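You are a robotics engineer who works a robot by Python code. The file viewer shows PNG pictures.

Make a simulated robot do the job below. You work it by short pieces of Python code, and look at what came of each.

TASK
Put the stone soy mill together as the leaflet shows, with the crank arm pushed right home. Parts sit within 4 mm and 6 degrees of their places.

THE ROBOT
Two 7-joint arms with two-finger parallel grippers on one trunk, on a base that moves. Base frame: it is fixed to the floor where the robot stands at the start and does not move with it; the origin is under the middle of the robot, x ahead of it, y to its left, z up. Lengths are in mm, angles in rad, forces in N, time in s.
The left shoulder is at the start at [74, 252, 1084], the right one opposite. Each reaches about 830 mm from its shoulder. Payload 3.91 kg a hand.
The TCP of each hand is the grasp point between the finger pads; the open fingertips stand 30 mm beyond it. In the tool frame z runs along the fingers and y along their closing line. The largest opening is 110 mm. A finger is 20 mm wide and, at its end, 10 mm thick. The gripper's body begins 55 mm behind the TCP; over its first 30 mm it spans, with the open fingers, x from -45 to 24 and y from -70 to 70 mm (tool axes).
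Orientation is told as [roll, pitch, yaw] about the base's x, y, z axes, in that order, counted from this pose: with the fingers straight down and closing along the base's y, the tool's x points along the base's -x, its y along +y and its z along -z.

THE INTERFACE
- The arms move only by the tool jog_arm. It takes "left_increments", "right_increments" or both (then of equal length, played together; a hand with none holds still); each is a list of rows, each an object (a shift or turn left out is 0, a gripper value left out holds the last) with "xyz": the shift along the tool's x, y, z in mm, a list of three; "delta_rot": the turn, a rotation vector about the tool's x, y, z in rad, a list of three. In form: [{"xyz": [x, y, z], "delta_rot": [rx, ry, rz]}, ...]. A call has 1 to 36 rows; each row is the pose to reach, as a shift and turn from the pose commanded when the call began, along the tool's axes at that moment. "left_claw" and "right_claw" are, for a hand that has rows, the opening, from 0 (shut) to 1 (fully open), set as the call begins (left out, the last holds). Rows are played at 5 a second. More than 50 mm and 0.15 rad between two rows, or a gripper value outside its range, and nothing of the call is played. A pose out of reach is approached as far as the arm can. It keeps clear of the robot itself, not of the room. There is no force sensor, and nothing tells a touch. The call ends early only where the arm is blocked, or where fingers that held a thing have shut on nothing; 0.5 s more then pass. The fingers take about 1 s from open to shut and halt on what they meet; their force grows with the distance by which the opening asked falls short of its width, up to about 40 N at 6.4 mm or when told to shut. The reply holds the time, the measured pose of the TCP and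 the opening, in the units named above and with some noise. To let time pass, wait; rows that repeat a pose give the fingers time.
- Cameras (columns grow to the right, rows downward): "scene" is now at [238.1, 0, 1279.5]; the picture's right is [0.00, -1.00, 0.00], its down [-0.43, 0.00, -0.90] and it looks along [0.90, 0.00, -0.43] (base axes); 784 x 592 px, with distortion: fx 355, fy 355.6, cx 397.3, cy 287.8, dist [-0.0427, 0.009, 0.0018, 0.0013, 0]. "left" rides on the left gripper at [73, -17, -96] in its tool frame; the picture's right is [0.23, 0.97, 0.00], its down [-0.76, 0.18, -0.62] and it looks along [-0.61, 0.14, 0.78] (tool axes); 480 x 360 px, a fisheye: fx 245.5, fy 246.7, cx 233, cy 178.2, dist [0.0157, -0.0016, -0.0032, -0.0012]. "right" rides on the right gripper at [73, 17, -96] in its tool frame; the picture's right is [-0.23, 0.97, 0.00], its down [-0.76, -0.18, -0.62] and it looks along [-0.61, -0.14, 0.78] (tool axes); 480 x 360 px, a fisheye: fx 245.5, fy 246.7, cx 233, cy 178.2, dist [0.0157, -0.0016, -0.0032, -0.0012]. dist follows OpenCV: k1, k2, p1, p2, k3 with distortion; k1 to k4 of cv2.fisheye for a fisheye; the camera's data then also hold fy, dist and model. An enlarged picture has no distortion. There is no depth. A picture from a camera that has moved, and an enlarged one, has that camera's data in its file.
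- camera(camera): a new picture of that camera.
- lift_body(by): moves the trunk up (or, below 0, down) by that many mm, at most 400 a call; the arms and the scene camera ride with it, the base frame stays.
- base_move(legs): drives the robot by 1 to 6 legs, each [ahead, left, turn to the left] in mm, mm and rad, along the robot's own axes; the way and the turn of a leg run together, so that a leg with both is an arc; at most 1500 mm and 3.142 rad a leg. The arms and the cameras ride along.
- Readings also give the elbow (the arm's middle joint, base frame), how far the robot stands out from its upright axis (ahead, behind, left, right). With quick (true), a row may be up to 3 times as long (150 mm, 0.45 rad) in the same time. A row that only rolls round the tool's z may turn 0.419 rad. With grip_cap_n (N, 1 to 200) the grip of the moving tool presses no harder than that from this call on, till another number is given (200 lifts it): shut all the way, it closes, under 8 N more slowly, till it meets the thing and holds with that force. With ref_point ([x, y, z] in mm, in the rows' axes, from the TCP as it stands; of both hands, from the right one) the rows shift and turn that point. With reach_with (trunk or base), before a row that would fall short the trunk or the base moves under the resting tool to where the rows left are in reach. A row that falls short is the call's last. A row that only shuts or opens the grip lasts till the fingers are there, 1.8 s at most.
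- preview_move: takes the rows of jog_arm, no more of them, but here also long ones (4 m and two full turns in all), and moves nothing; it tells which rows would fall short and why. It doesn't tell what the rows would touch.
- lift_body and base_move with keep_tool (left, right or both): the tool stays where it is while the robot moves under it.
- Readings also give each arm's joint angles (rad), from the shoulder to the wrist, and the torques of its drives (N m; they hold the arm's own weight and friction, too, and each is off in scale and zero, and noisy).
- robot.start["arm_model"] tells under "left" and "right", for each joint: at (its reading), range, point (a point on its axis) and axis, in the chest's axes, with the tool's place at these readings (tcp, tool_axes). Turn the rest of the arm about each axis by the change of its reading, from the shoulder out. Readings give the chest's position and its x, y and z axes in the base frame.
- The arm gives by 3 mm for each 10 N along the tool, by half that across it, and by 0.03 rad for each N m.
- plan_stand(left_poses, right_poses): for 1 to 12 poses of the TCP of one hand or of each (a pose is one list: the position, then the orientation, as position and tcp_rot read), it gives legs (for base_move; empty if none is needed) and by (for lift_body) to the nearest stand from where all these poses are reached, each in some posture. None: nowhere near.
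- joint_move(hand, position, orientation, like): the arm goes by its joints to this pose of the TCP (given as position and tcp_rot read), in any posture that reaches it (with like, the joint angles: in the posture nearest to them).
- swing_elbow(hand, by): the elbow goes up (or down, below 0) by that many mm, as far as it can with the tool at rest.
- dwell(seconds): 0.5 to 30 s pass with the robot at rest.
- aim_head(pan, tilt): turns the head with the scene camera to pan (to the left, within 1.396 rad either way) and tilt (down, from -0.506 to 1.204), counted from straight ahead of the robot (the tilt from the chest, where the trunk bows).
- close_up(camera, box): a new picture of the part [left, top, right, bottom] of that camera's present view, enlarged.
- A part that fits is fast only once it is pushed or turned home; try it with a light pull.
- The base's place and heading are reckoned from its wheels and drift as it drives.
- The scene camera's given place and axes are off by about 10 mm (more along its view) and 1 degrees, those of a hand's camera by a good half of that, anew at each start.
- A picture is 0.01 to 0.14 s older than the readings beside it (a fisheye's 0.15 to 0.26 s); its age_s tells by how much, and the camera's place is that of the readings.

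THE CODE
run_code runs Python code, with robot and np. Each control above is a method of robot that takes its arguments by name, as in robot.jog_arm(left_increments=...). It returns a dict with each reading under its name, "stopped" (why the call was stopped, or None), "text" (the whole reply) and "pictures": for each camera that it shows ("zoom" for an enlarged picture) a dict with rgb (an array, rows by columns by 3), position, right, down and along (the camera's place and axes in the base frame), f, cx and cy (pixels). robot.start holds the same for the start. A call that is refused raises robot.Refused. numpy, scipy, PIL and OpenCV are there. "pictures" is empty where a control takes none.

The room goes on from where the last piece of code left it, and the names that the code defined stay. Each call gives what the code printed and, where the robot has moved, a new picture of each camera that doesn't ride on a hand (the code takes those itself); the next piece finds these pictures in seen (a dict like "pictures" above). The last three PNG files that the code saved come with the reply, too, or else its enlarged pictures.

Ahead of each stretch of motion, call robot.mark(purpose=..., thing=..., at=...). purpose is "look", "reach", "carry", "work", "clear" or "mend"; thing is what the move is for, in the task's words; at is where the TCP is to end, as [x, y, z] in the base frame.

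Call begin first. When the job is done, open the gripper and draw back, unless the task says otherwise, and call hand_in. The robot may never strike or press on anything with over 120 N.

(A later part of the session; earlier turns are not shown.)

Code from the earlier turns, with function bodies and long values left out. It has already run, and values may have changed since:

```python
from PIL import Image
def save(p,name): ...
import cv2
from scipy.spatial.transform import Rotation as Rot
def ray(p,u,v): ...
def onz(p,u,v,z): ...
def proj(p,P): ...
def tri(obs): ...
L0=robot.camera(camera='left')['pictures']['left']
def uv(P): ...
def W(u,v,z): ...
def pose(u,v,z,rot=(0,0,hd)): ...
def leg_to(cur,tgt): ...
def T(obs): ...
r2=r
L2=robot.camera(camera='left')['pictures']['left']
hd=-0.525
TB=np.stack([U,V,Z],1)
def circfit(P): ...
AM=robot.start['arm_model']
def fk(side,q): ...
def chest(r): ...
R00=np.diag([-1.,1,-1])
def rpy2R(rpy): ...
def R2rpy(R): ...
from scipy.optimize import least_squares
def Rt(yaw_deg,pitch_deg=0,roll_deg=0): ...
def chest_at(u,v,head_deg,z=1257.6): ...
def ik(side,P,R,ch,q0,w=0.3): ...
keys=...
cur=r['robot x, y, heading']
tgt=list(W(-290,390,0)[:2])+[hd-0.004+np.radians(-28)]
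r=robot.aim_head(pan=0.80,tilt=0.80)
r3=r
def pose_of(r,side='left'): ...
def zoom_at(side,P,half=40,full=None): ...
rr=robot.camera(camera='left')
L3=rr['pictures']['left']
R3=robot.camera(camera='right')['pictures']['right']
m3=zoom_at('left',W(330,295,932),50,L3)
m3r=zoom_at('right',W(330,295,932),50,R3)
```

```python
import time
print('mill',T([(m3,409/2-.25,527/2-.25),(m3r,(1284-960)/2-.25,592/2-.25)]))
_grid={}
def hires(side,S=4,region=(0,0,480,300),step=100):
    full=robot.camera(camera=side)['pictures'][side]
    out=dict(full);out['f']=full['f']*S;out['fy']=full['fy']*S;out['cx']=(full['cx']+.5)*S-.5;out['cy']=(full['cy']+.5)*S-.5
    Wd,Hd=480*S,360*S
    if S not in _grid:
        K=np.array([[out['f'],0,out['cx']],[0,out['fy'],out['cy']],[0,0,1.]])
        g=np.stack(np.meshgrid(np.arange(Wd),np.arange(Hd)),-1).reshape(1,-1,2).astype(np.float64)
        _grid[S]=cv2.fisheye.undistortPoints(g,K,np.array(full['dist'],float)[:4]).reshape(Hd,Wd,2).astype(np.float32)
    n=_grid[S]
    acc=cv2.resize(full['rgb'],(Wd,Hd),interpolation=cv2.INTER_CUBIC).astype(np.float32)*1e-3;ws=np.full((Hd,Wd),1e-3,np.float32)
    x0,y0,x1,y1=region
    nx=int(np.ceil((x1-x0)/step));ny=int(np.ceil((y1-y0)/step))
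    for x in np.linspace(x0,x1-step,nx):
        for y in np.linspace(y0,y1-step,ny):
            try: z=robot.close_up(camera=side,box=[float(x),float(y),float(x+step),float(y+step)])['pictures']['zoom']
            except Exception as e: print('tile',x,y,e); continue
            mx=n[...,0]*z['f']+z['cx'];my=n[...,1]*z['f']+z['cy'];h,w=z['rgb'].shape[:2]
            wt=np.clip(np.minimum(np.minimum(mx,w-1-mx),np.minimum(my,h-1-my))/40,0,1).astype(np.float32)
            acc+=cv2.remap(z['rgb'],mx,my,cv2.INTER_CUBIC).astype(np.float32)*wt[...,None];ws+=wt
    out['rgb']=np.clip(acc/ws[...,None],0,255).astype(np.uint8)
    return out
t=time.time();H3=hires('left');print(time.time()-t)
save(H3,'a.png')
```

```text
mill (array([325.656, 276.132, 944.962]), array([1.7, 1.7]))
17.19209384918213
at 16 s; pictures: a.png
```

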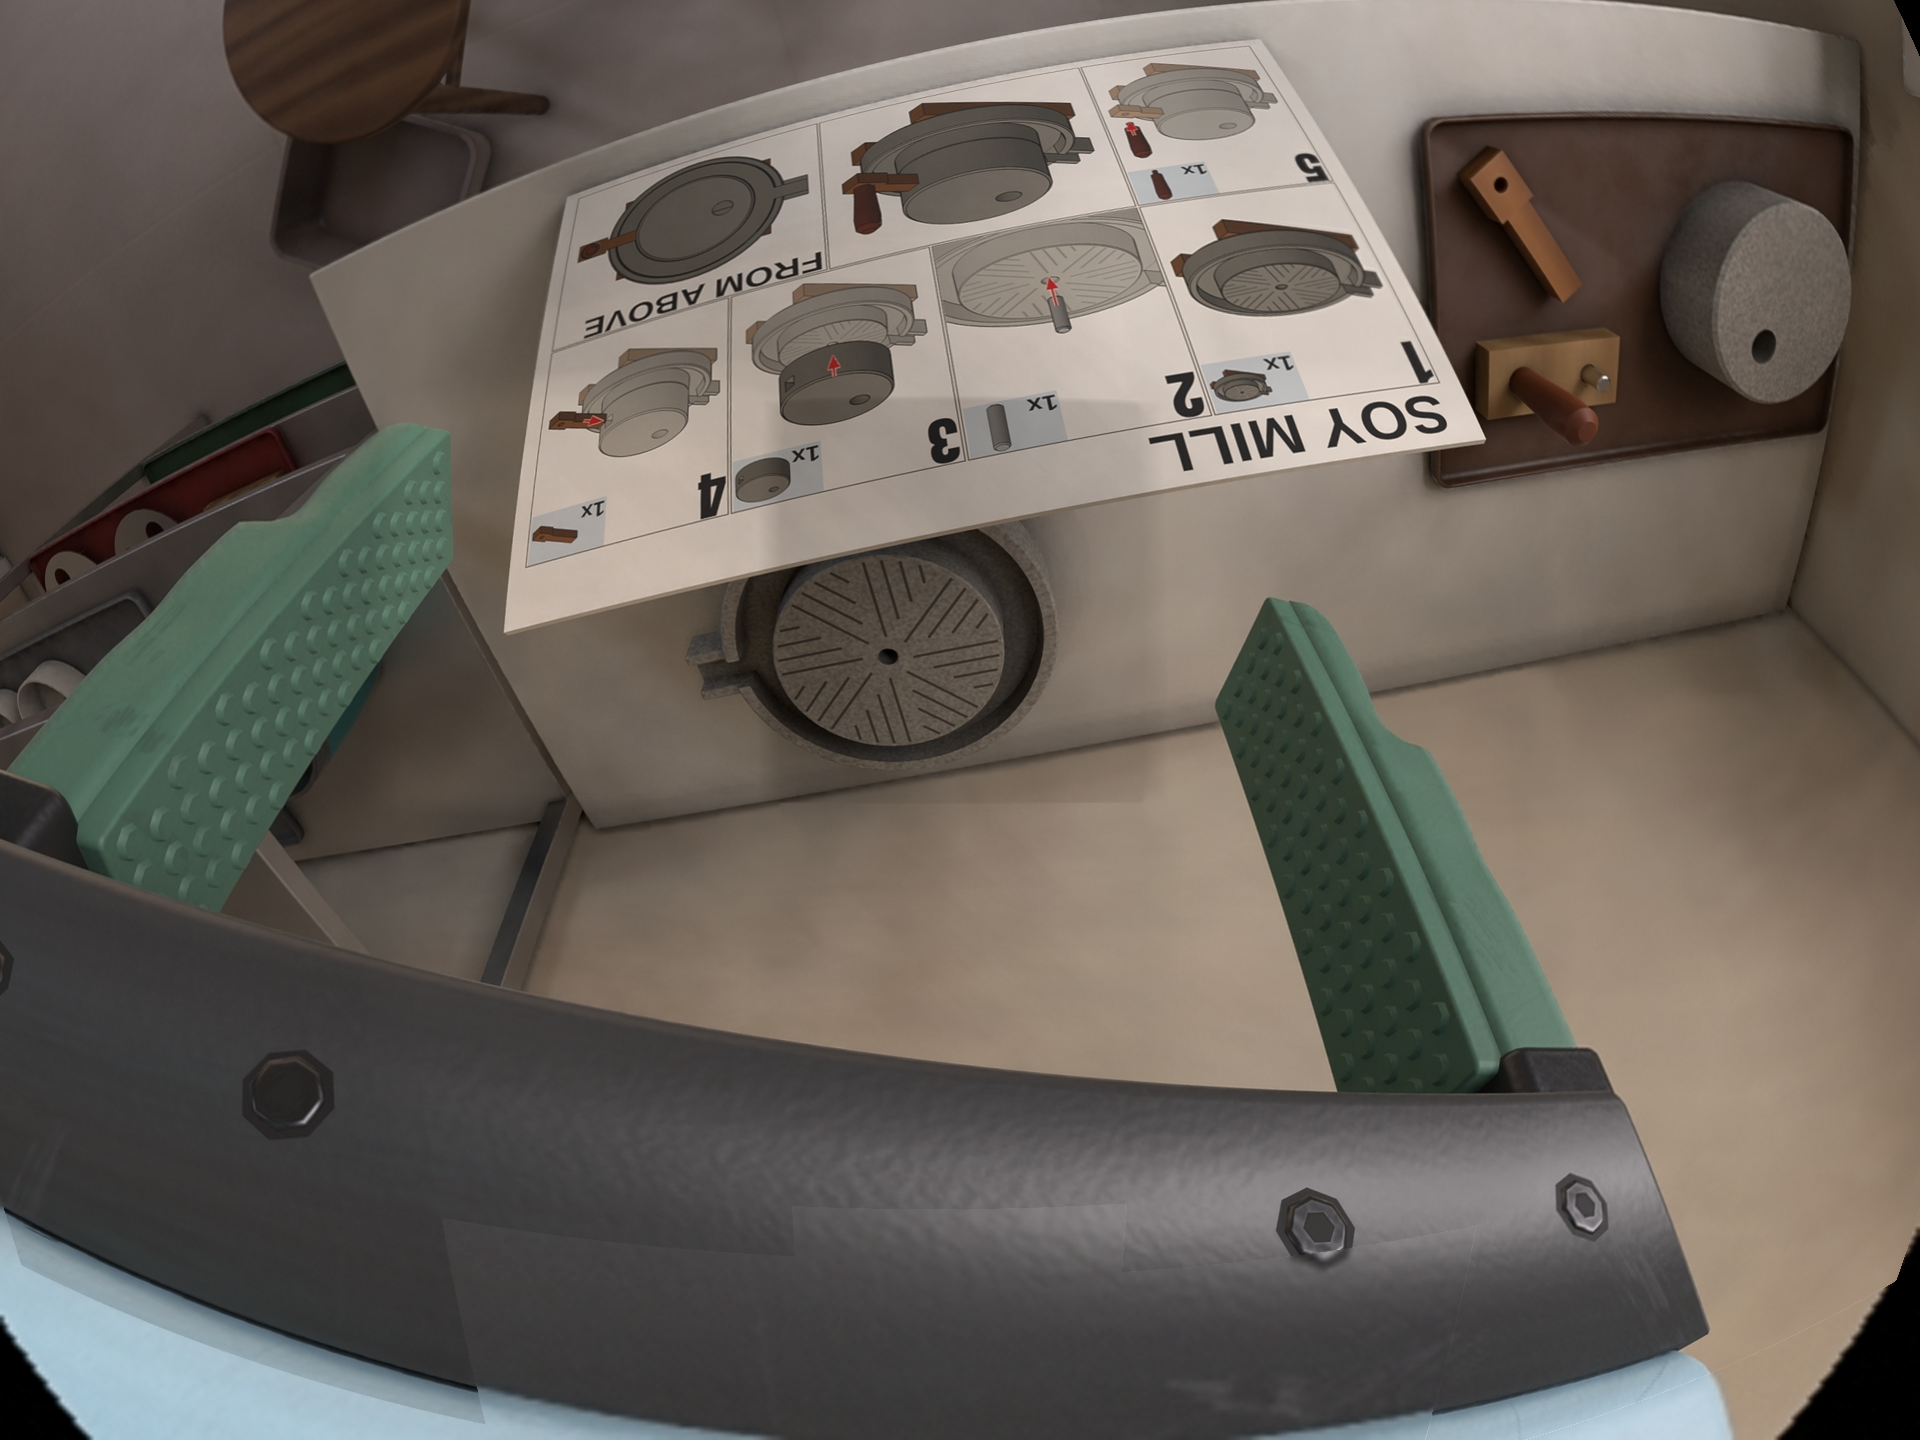

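```python
def camR(p):
    M=np.stack([p['right'],p['down'],p['along']],1).astype(float);u_,_,vt=np.linalg.svd(M);return u_@vt
cs=[];Rs=[]
for p,rd in((L0,robot.start),(L2,r2),(L3,r3)):
    P,R=pose_of(rd);cs.append(R.T@(p['position']-P));Rs.append(R.T@camR(p));print(cs[-1],Rot.from_matrix(Rs[-1]).as_rotvec().round(4).tolist())
cN=np.mean(cs,0);RN=Rot.from_matrix(Rs).mean().as_matrix()
CAL=np.zeros(6)
def tool_of(p):
    R=camR(p)@RN.T;return np.array(p['position'])-R@cN,R
def cor(p,cal=None,tool=False):
    cal=CAL if cal is None else cal
    P,R=(np.zeros(3),np.eye(3)) if tool else tool_of(p)
    Rc=R@Rot.from_rotvec(cal[3:6]).as_matrix()@RN
    q=dict(p);q['position']=P+R@(cN+cal[:3]);q['right'],q['down'],q['along']=Rc.T;return q
def draw(img,p,pts,col=(255,0,0),closed=True,n=12,th=1):
    pts=np.array(pts,float)
    if closed: pts=np.vstack([pts,pts[:1]])
    d=np.vstack([np.linspace(pts[i],pts[i+1],n) for i in range(len(pts)-1)])
    q=proj(p,d);cv2.polylines(img,[np.round(q*16).astype(np.int32)],False,col,th,cv2.LINE_AA,4)
def pad(y): return [(10,y,30),(-10,y,30),(-10,y,-30),(10,y,-30)]
def crops(img,cs,half=50,k=5,name='a.png',cols=3):
    ims=[]
    for (x,y) in cs:
        x=int(round(x));y=int(round(y))
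        big=cv2.copyMakeBorder(img,half,half,half,half,cv2.BORDER_CONSTANT)
        c=cv2.resize(big[y:y+2*half,x:x+2*half],None,fx=k,fy=k,interpolation=cv2.INTER_CUBIC)
        st=10 if half<=60 else (20 if half<=120 else 50)
        for g in range(-(-(x-half)//st)*st,x+half,st):
            X=int((g-x+half+.5)*k);cv2.line(c,(X,0),(X,8),(255,255,0),1);cv2.putText(c,str(g),(X-14,20),0,.38,(255,255,0),1)
            for h in range(-(-(y-half)//st)*st,y+half,st):
                Y=int((h-y+half+.5)*k);c[max(Y-1,0):Y+1,max(X-1,0):X+1]=(0,255,255)
        for g in range(-(-(y-half)//st)*st,y+half,st):
            Y=int((g-y+half+.5)*k);cv2.line(c,(0,Y),(8,Y),(255,255,0),1);cv2.putText(c,str(g),(10,Y+4),0,.38,(255,255,0),1)
        c[:,-1]=255;c[-1]=255;ims.append(c)
    cols=min(cols,len(ims))
    while len(ims)%cols: ims.append(np.zeros_like(ims[0]))
    Image.fromarray(np.vstack([np.hstack(ims[i:i+cols]) for i in range(0,len(ims),cols)])).save(name)
im=H3['rgb'].copy();ct=cor(H3,tool=True)
for y in(-55.1,55.1): draw(im,ct,pad(y)); print(proj(ct,pad(y)))
Image.fromarray(im).save('a.png')
crops(H3['rgb'],[(450,430),(452,560),(100,850),(1270,598),(1216,706),(1485,1070)],name='b.png')
```

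```text
[ 71.718 -17.928 -95.1  ] [-0.5667, -0.4518, 1.2893]
[ 72.679 -18.082 -96.81 ] [-0.5657, -0.4532, 1.2897]
[ 71.833 -16.666 -96.433] [-0.5665, -0.4505, 1.2863]
[[580.428 447.036]
 [575.675 565.411]
 [424.764 850.438]
 [400.512 708.114]]
[[1296.717  596.115]
 [1247.396  695.024]
 [1354.65   990.747]
 [1440.541  884.195]]
at 16 s; pictures: a.png, b.png
```

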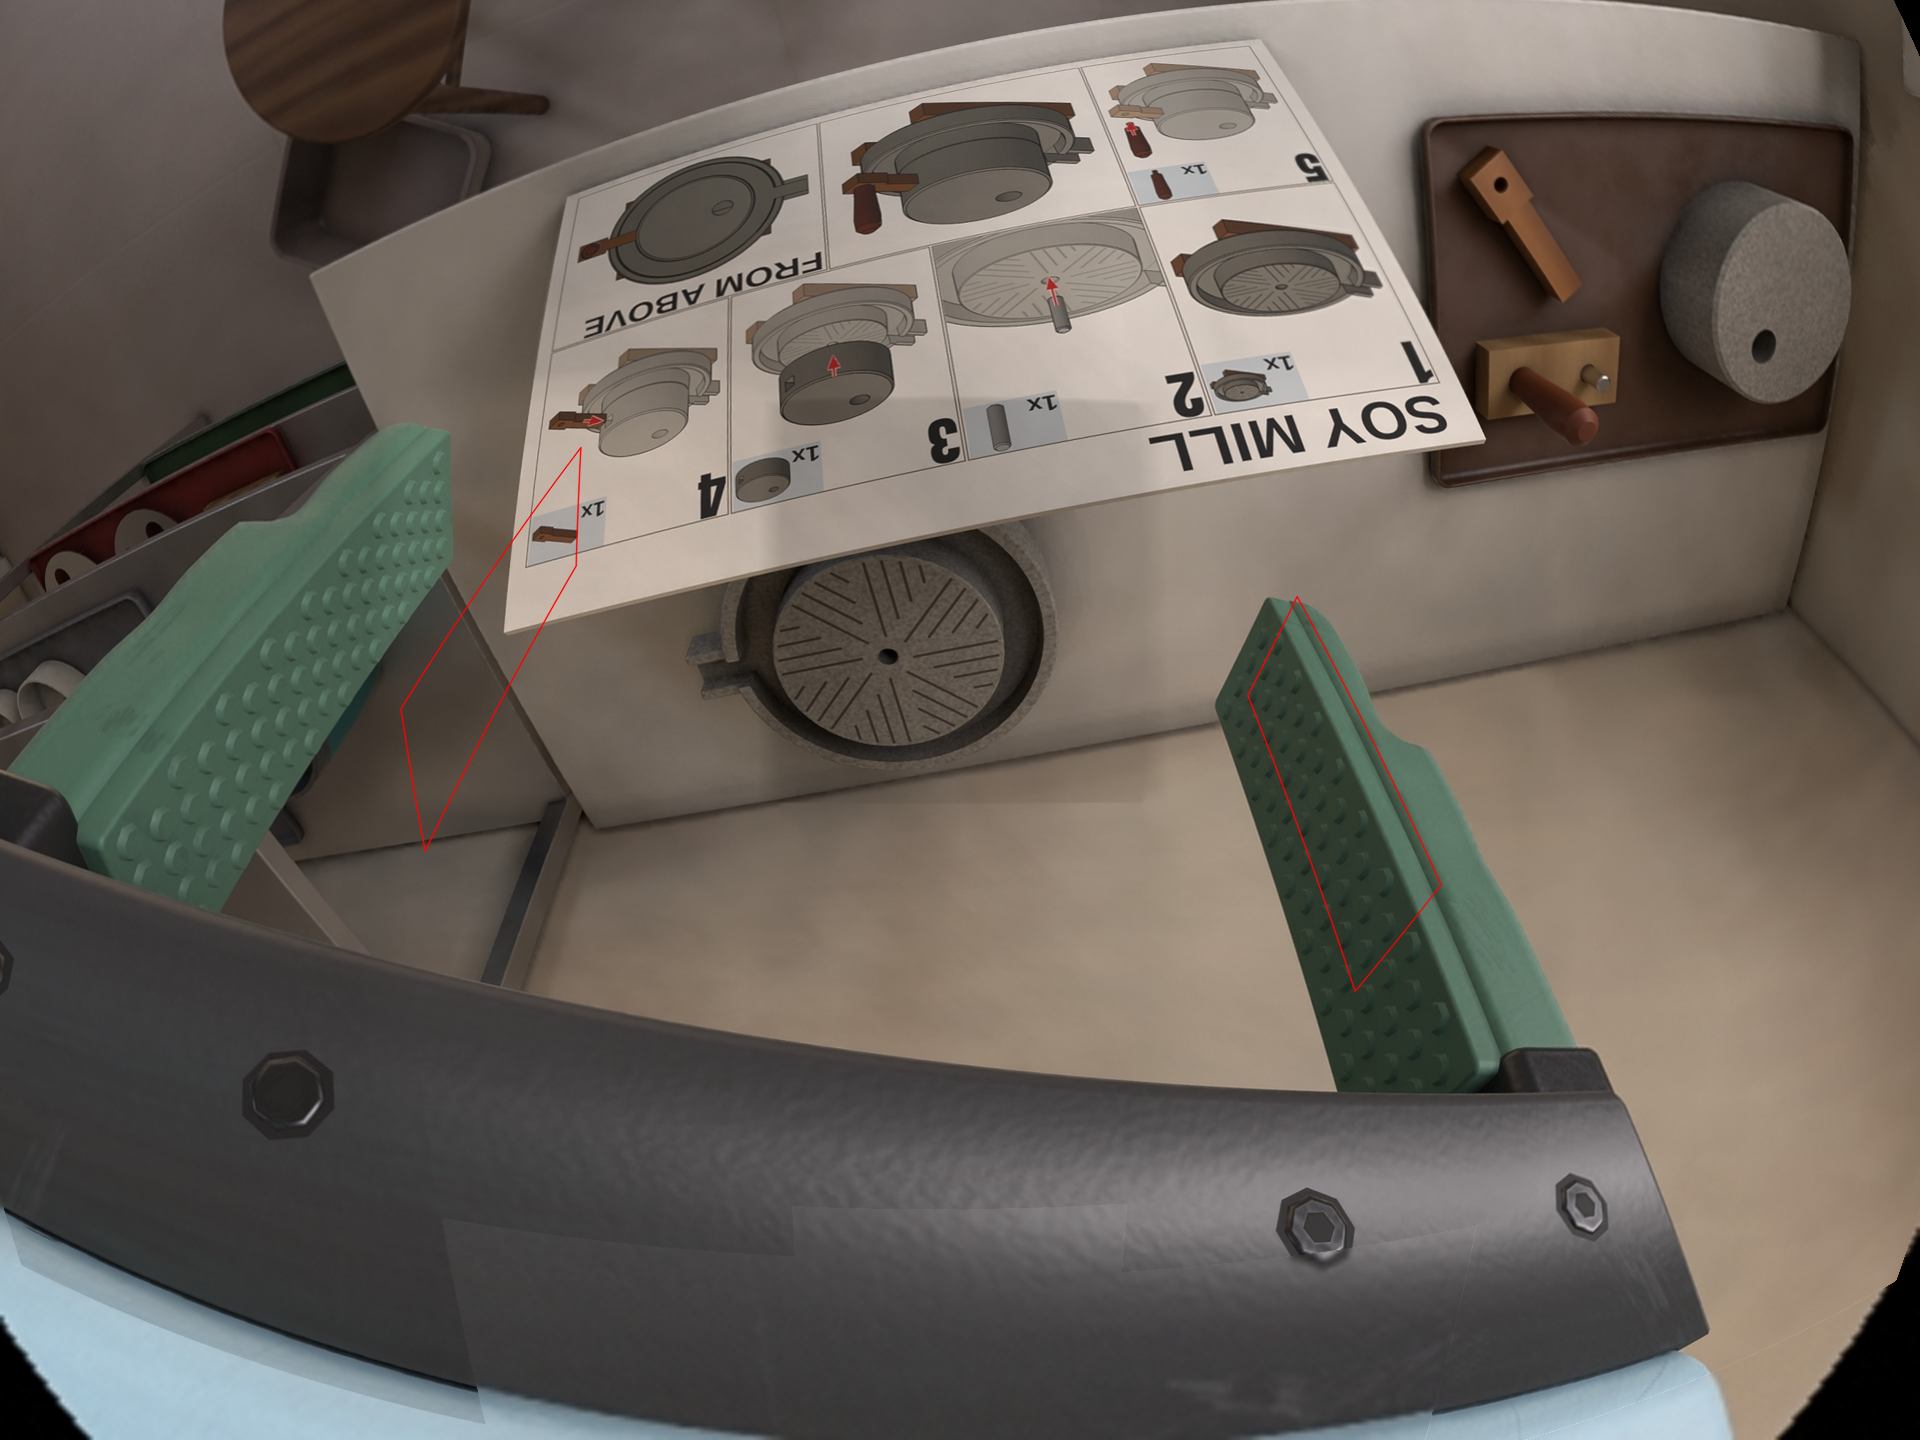

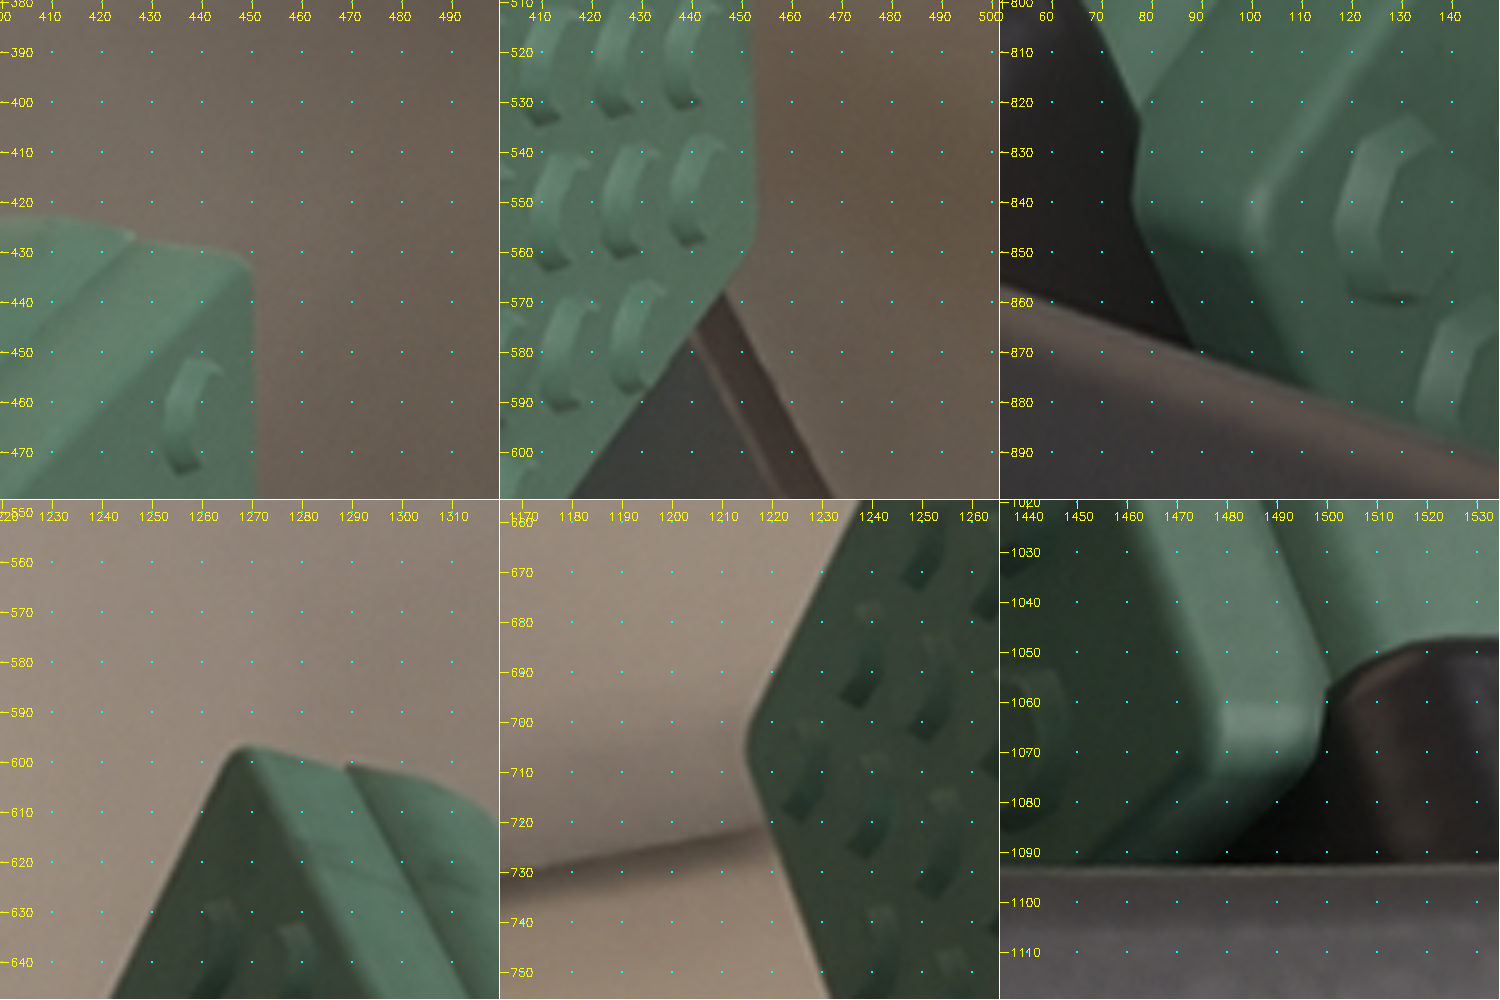

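```python
FO=np.array([(450,430.5),(453.3,558),(98,841),(1267,595.5),(1213.5,705),(1481,1068)])
def fres(cal,zt,yy=55.4,w=10,ztip=30):
    P=np.array([(w,-yy,ztip),(-w,-yy,ztip),(w,-yy,zt),(w,yy,ztip),(-w,yy,ztip),(w,yy,zt)])
    return (proj(cor(H3,cal,True),P)-FO).ravel()
s=least_squares(lambda x:np.r_[fres(x[:6],x[6]),x[3:6]/0.01],np.r_[np.zeros(6),-40],x_scale=[1,1,1,.01,.01,.01,1])
print(s.x,s.fun,np.sqrt(np.diag(np.linalg.inv(s.jac.T@s.jac))))
CAL=s.x[:6].copy()
c3=cor(H3)
print('pin',uv(onz(c3,1603,381,894)),'handle',uv(onz(c3,1587,429,950)),'feed',uv(onz(c3,1764,346,917)),'crank',uv(onz(c3,1500,184,873)),'mill',uv(onz(c3,888,656,938)))
print('leaflet',uv(onz(c3,1484,440,1090)),uv(onz(c3,505,631,1090)),uv(onz(c3,1258,40,853)),uv(onz(c3,567,198,853)))
print('table',[uv(onz(c3,*q,850)) for q in[(311,275),(597,828),(1787,607),(1858,45)]])
```

```text
[ -7.668  12.606  14.923  -0.002   0.005  -0.008 -44.082] [ 0.77  -2.418  0.399  2.275 -0.576  0.587  1.016 -1.451 -0.622  1.672 -0.803 -0.65  -0.196  0.512 -0.763] [0.133 0.295 0.237 0.002 0.002 0.002 0.182]
pin [270.219 778.576 894.   ] handle [272.091 728.944 950.   ] feed [249.06  903.822 917.   ] crank [141.22 714.68 873.  ] mill [333.32  289.855 938.   ]
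leaflet [ 192.124  581.883 1090.   ] [ 174.415  170.829 1090.   ] [ 43.826 581.757 853.   ] [ 27.624 183.01  853.   ]
table [array([ -1.203,  -4.595, 850.   ]), array([493.716, -24.239, 850.   ]), array([ 536.886, 1058.934,  850.   ]), array([  45.11 , 1074.649,  850.   ])]
at 16 s; pictures: none, as the robot has not moved
```

```python
from scipy.interpolate import PchipInterpolator
CMD={'left':pose_of(r3,'left'),'right':pose_of(r3,'right')}
def make_rows(side,wps,v=40,w=0.12,ease=True,nmin=1):
    P0,R0_=CMD[side]
    X=[np.zeros(6)]
    for P,R in wps: X.append(np.r_[TB.T@(np.array(P)-P0),Rot.from_matrix(R0_.T@R).as_rotvec()])
    X=np.array(X);dd=np.diff(X,axis=0)
    seg=np.maximum(np.maximum(np.linalg.norm(dd[:,:3],axis=1)/v,np.linalg.norm(dd[:,3:],axis=1)/w),1e-3)
    sN=np.r_[0,np.cumsum(seg)];f=PchipInterpolator(sN,X)
    for n in range(max(nmin,int(np.ceil(sN[-1]))),80):
        sp=np.ones(n)
        if ease: sp=np.minimum(1,np.minimum(np.arange(n)+1,n-np.arange(n))/3.)
        ss=np.cumsum(sp)/sp.sum()*sN[-1];Y=f(ss);Y[-1]=X[-1]
        d=np.diff(np.vstack([np.zeros(6),Y]),axis=0)
        if np.linalg.norm(d[:,:3],axis=1).max()<=min(49,v*1.15) and np.linalg.norm(d[:,3:],axis=1).max()<=min(.145,w*1.15): break
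    return [{'xyz':[float(a) for a in R0_.T@TB@y[:3]],'delta_rot':[float(a) for a in y[3:]]} for y in Y]
def ypr(R):
    e=Rot.from_matrix(TB.T@R@R00).as_euler('xyz');return np.degrees(e)
def report(r,side='left'):
    P,R=pose_of(r,side);Pc,Rc=CMD[side]
    print('t',r['t'],'pos',uv(P).round(1),'rpy',ypr(R).round(2),'err',(uv(P)-uv(Pc)).round(1),'rot err',(TB.T@Rot.from_matrix(R@Rc.T).as_rotvec()).round(4),'open',r[side+'_opening'])
    print('  q',r[side+'_joint angles'],'tau',r[side+'_joint torques'],'elbow',uv(r[side+'_elbow']).round(),'chest',uv(r['chest position']).round(1),'stopped',r['stopped'],{k:r[k] for k in r if k not in robot.start})
LOG=[]
def go(wps,side='left',opening=None,v=40,w=0.12,ease=True,nmin=1,hold=0,preview=False,**kw):
    global r
    rows=make_rows(side,wps,v,w,ease,nmin);rows+=[rows[-1]]*hold
    a={side+'_increments':rows}
    if preview:
        print(len(rows),robot.preview_move(**a)['text']);return
    if opening is not None: a[side+'_claw']=float(np.clip(opening/110.,0,1))
    r=robot.jog_arm(**a,**kw);CMD[side]=(np.array(wps[-1][0],float),wps[-1][1]);LOG.append((side,CMD[side],{k:r[k] for k in r if k!='pictures'}));report(r,side);return r
def mark(p,t,P): robot.mark(purpose=p,thing=t,at=[float(x) for x in P])
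wp=[(W(180,650,1250),Rt(0)),(W(262,779,1040),Rt(22))]
go(wp,preview=True)
```

```text
16 left hand would fall short: row 9, 10, 11, 12 (row 9: joint 1, 6 at its end (1 is at the shoulder); short by 12.0 mm and 0.017 rad; another posture of the arm reaches the last pose; with reach_with the robot looks for a place from which the rows are in reach)
at 16 s; pictures: scene
```

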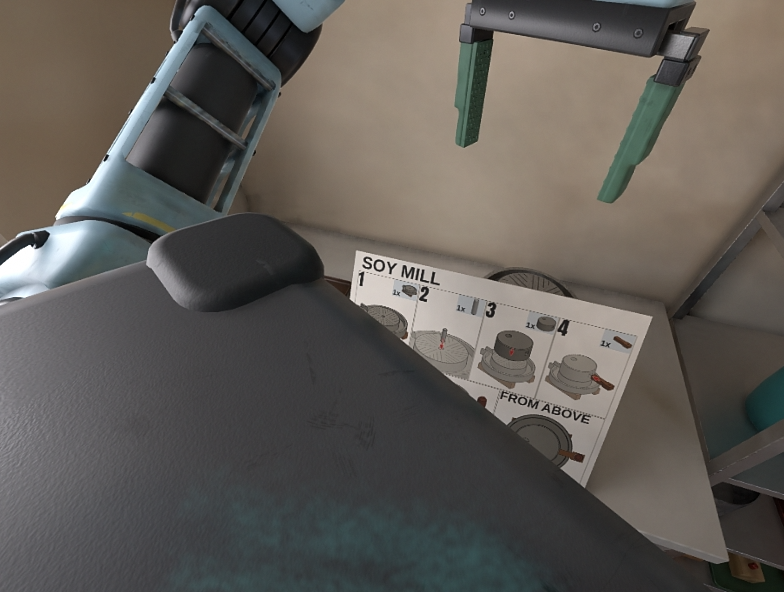

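```python
for mids in ([(W(240,480,1200),Rt(-12)),(W(285,650,1110),Rt(5))],[(W(230,500,1200),Rt(-10))],[(W(240,560,1180),Rt(-5))]):
    wp=mids+[(W(262,779,1040),Rt(22))]
    go(wp,preview=True)
    go(wp+[(W(262,779,910),Rt(22)),(W(262,779,1000),Rt(22)),(W(330,600,1030),Rt(0)),(W(330,290,1030),Rt(-30))],preview=True,v=48,ease=False)
```

```text
17 every row is in reach
36 every row is in reach
16 every row is in reach
35 every row is in reach
16 every row is in reach
35 every row is in reach
at 16 s; pictures: scene
```

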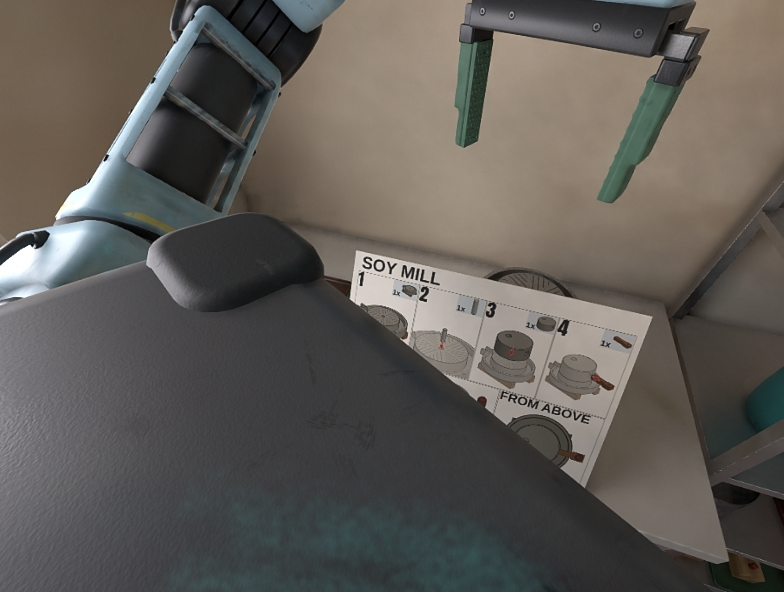

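```python
wp=[(W(235,510,1195),Rt(-10)),(W(262,779,1040),Rt(22))]
mark('reach','pin',W(262,779,912))
go(wp,opening=34)
r4=r;H4=hires('left');save(H4,'a.png')
```

```text
t 19.3 pos [ 264.   778.5 1039.8] rpy [-0.29  0.46 21.83] err [ 2.  -0.5 -0.2] rot err [-0.008  0.006 -0.003] open 33.7
  q [1.899, 1.719, -1.784, 1.731, 1.546, -1.529, 0.902] tau [7.85, -3.3, 8.17, 0.15, -0.2, 0.14, 0.04] elbow [ -17.  906. 1244.] chest [-302.2  394.3 1255.9] stopped None {"left joints allow a turn about the tool's z of": [3.84, -2.094]}
at 19 s; pictures: scene, a.png
```

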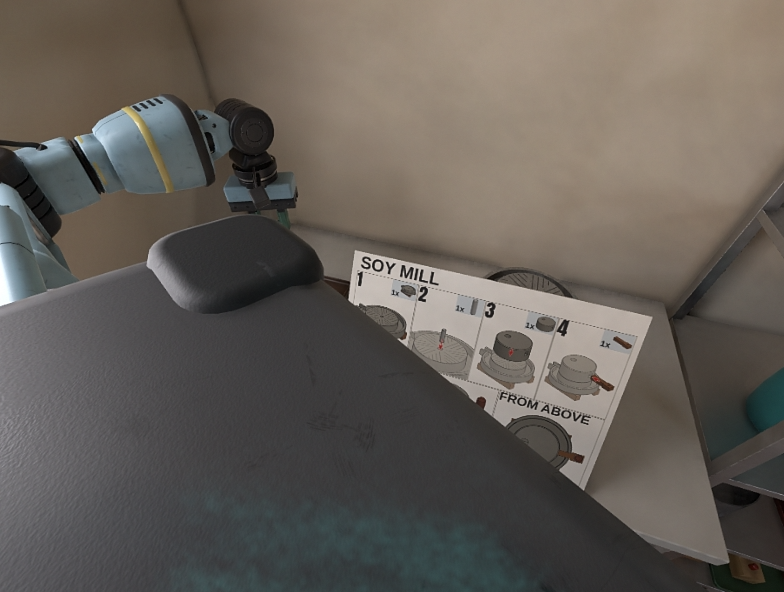

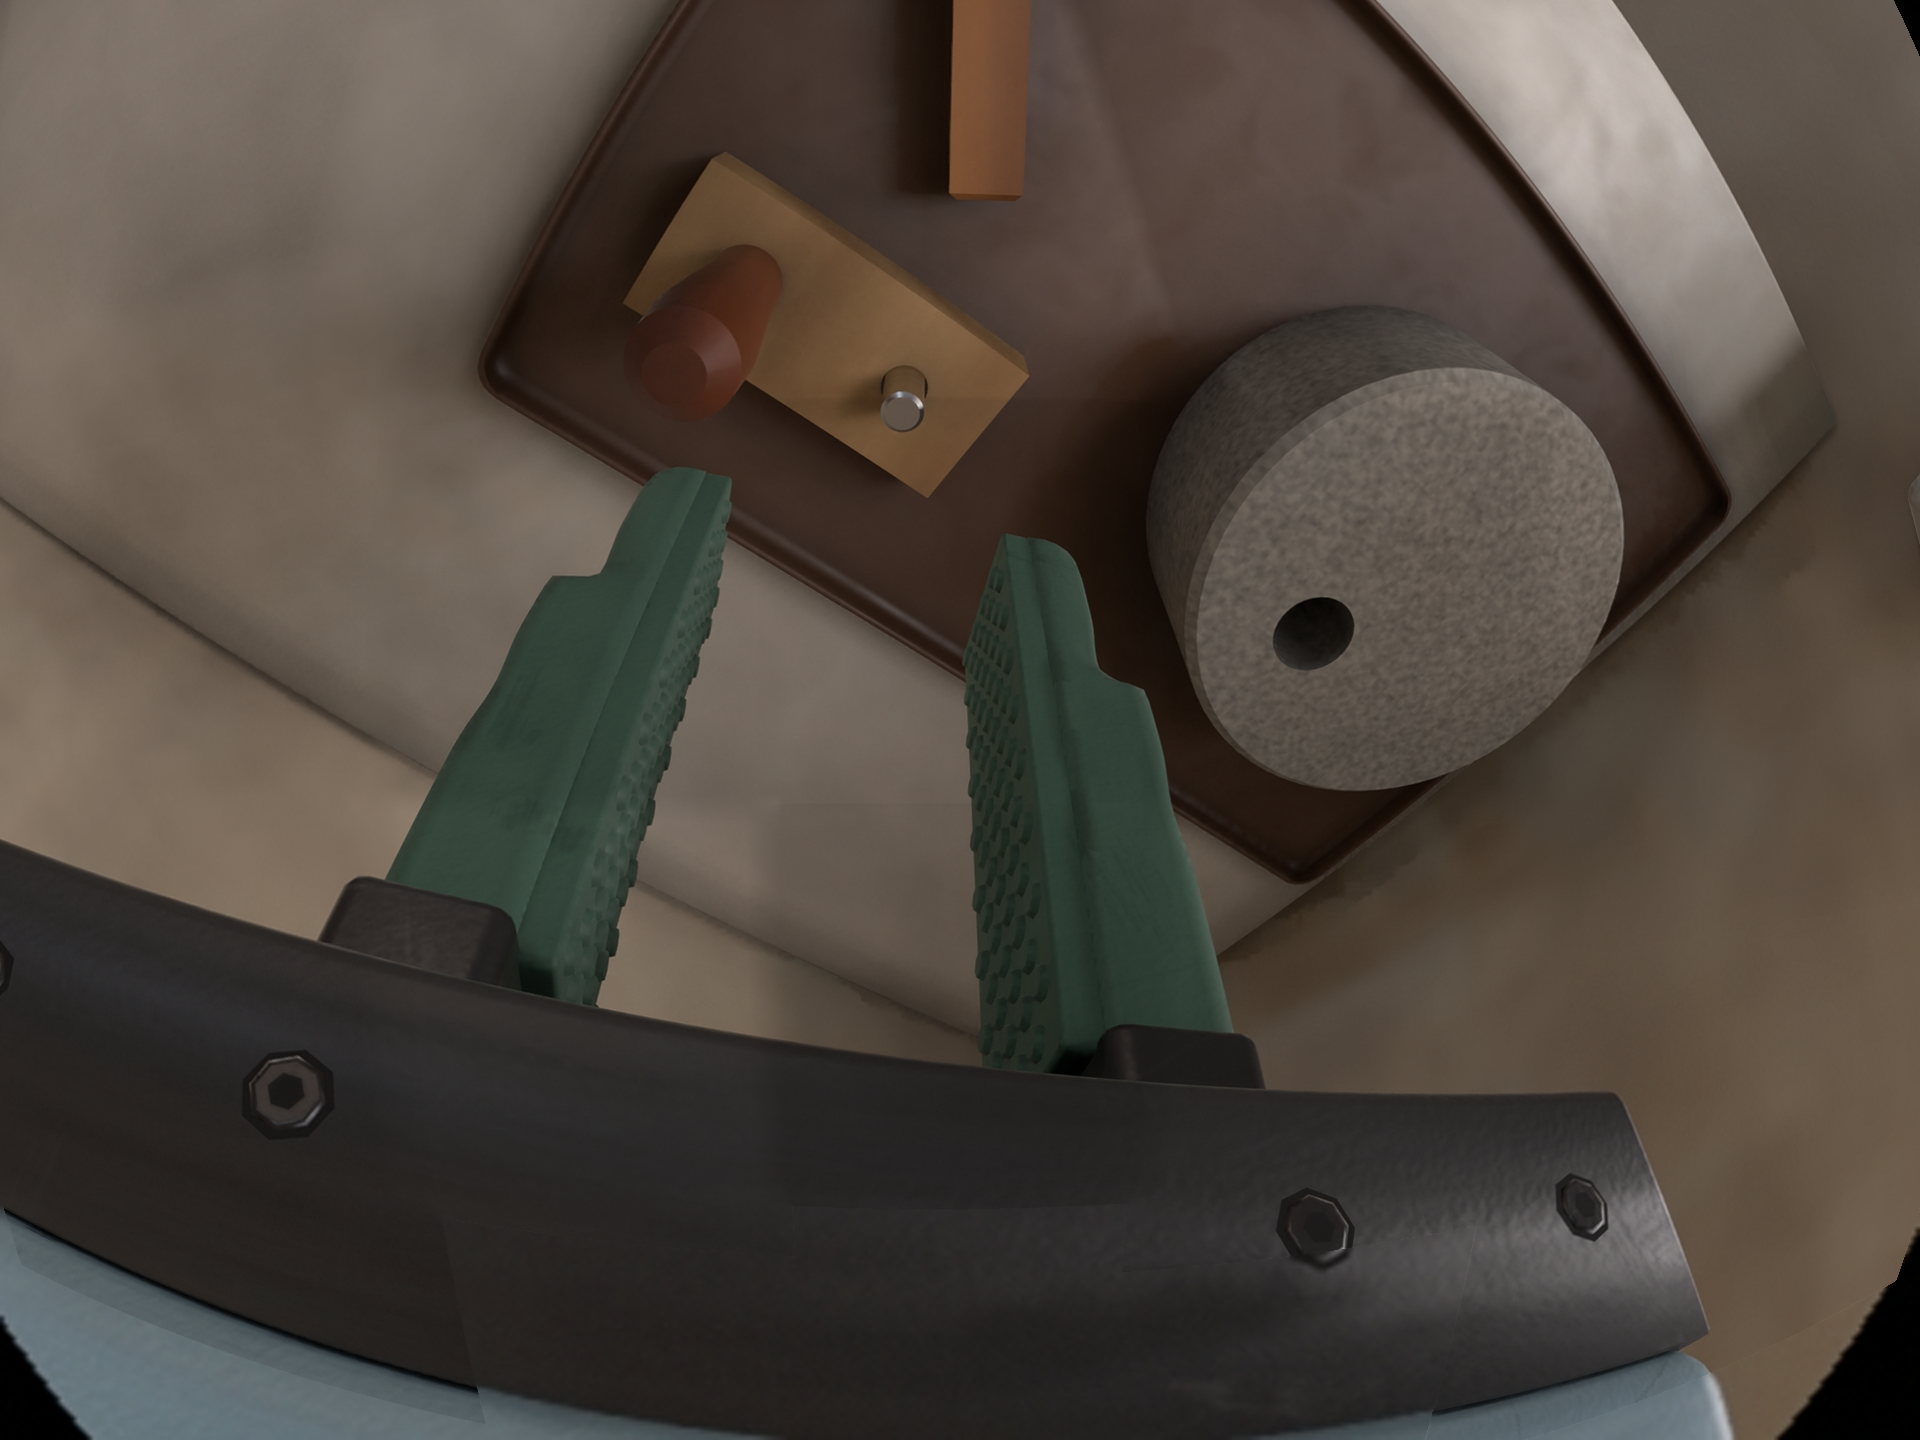

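```python
crops(H4['rgb'],[(731,480),(1005,536),(965,660),(553,970),(1062,1045),(903,405),(712,158),(624,302),(928,497),(1028,376),(985,195),(1313,633)],name='a.png',cols=4,half=48)
crops(H3['rgb'],[(1500,380),(1595,370),(1585,420),(1570,290),(1764,346),(1490,185)],name='b.png',half=48,k=6)
ct=cor(H4,tool=True)
print(proj(ct,[(10,-17.2,30),(10,17.2,30),(-10,17.2,30),(10,-17.2,-44),(10,17.2,-44)]))
print(uv(tool_of(H4)[0]),ypr(tool_of(H4)[1]))
```

```text
[[ 734.202  475.212]
 [1001.626  529.844]
 [ 962.475  655.547]
 [ 558.198  963.009]
 [1060.56  1041.395]]
[ 262.965  779.183 1038.012] [-0.037  0.37  21.922]
at 19 s; pictures: a.png, b.png
```

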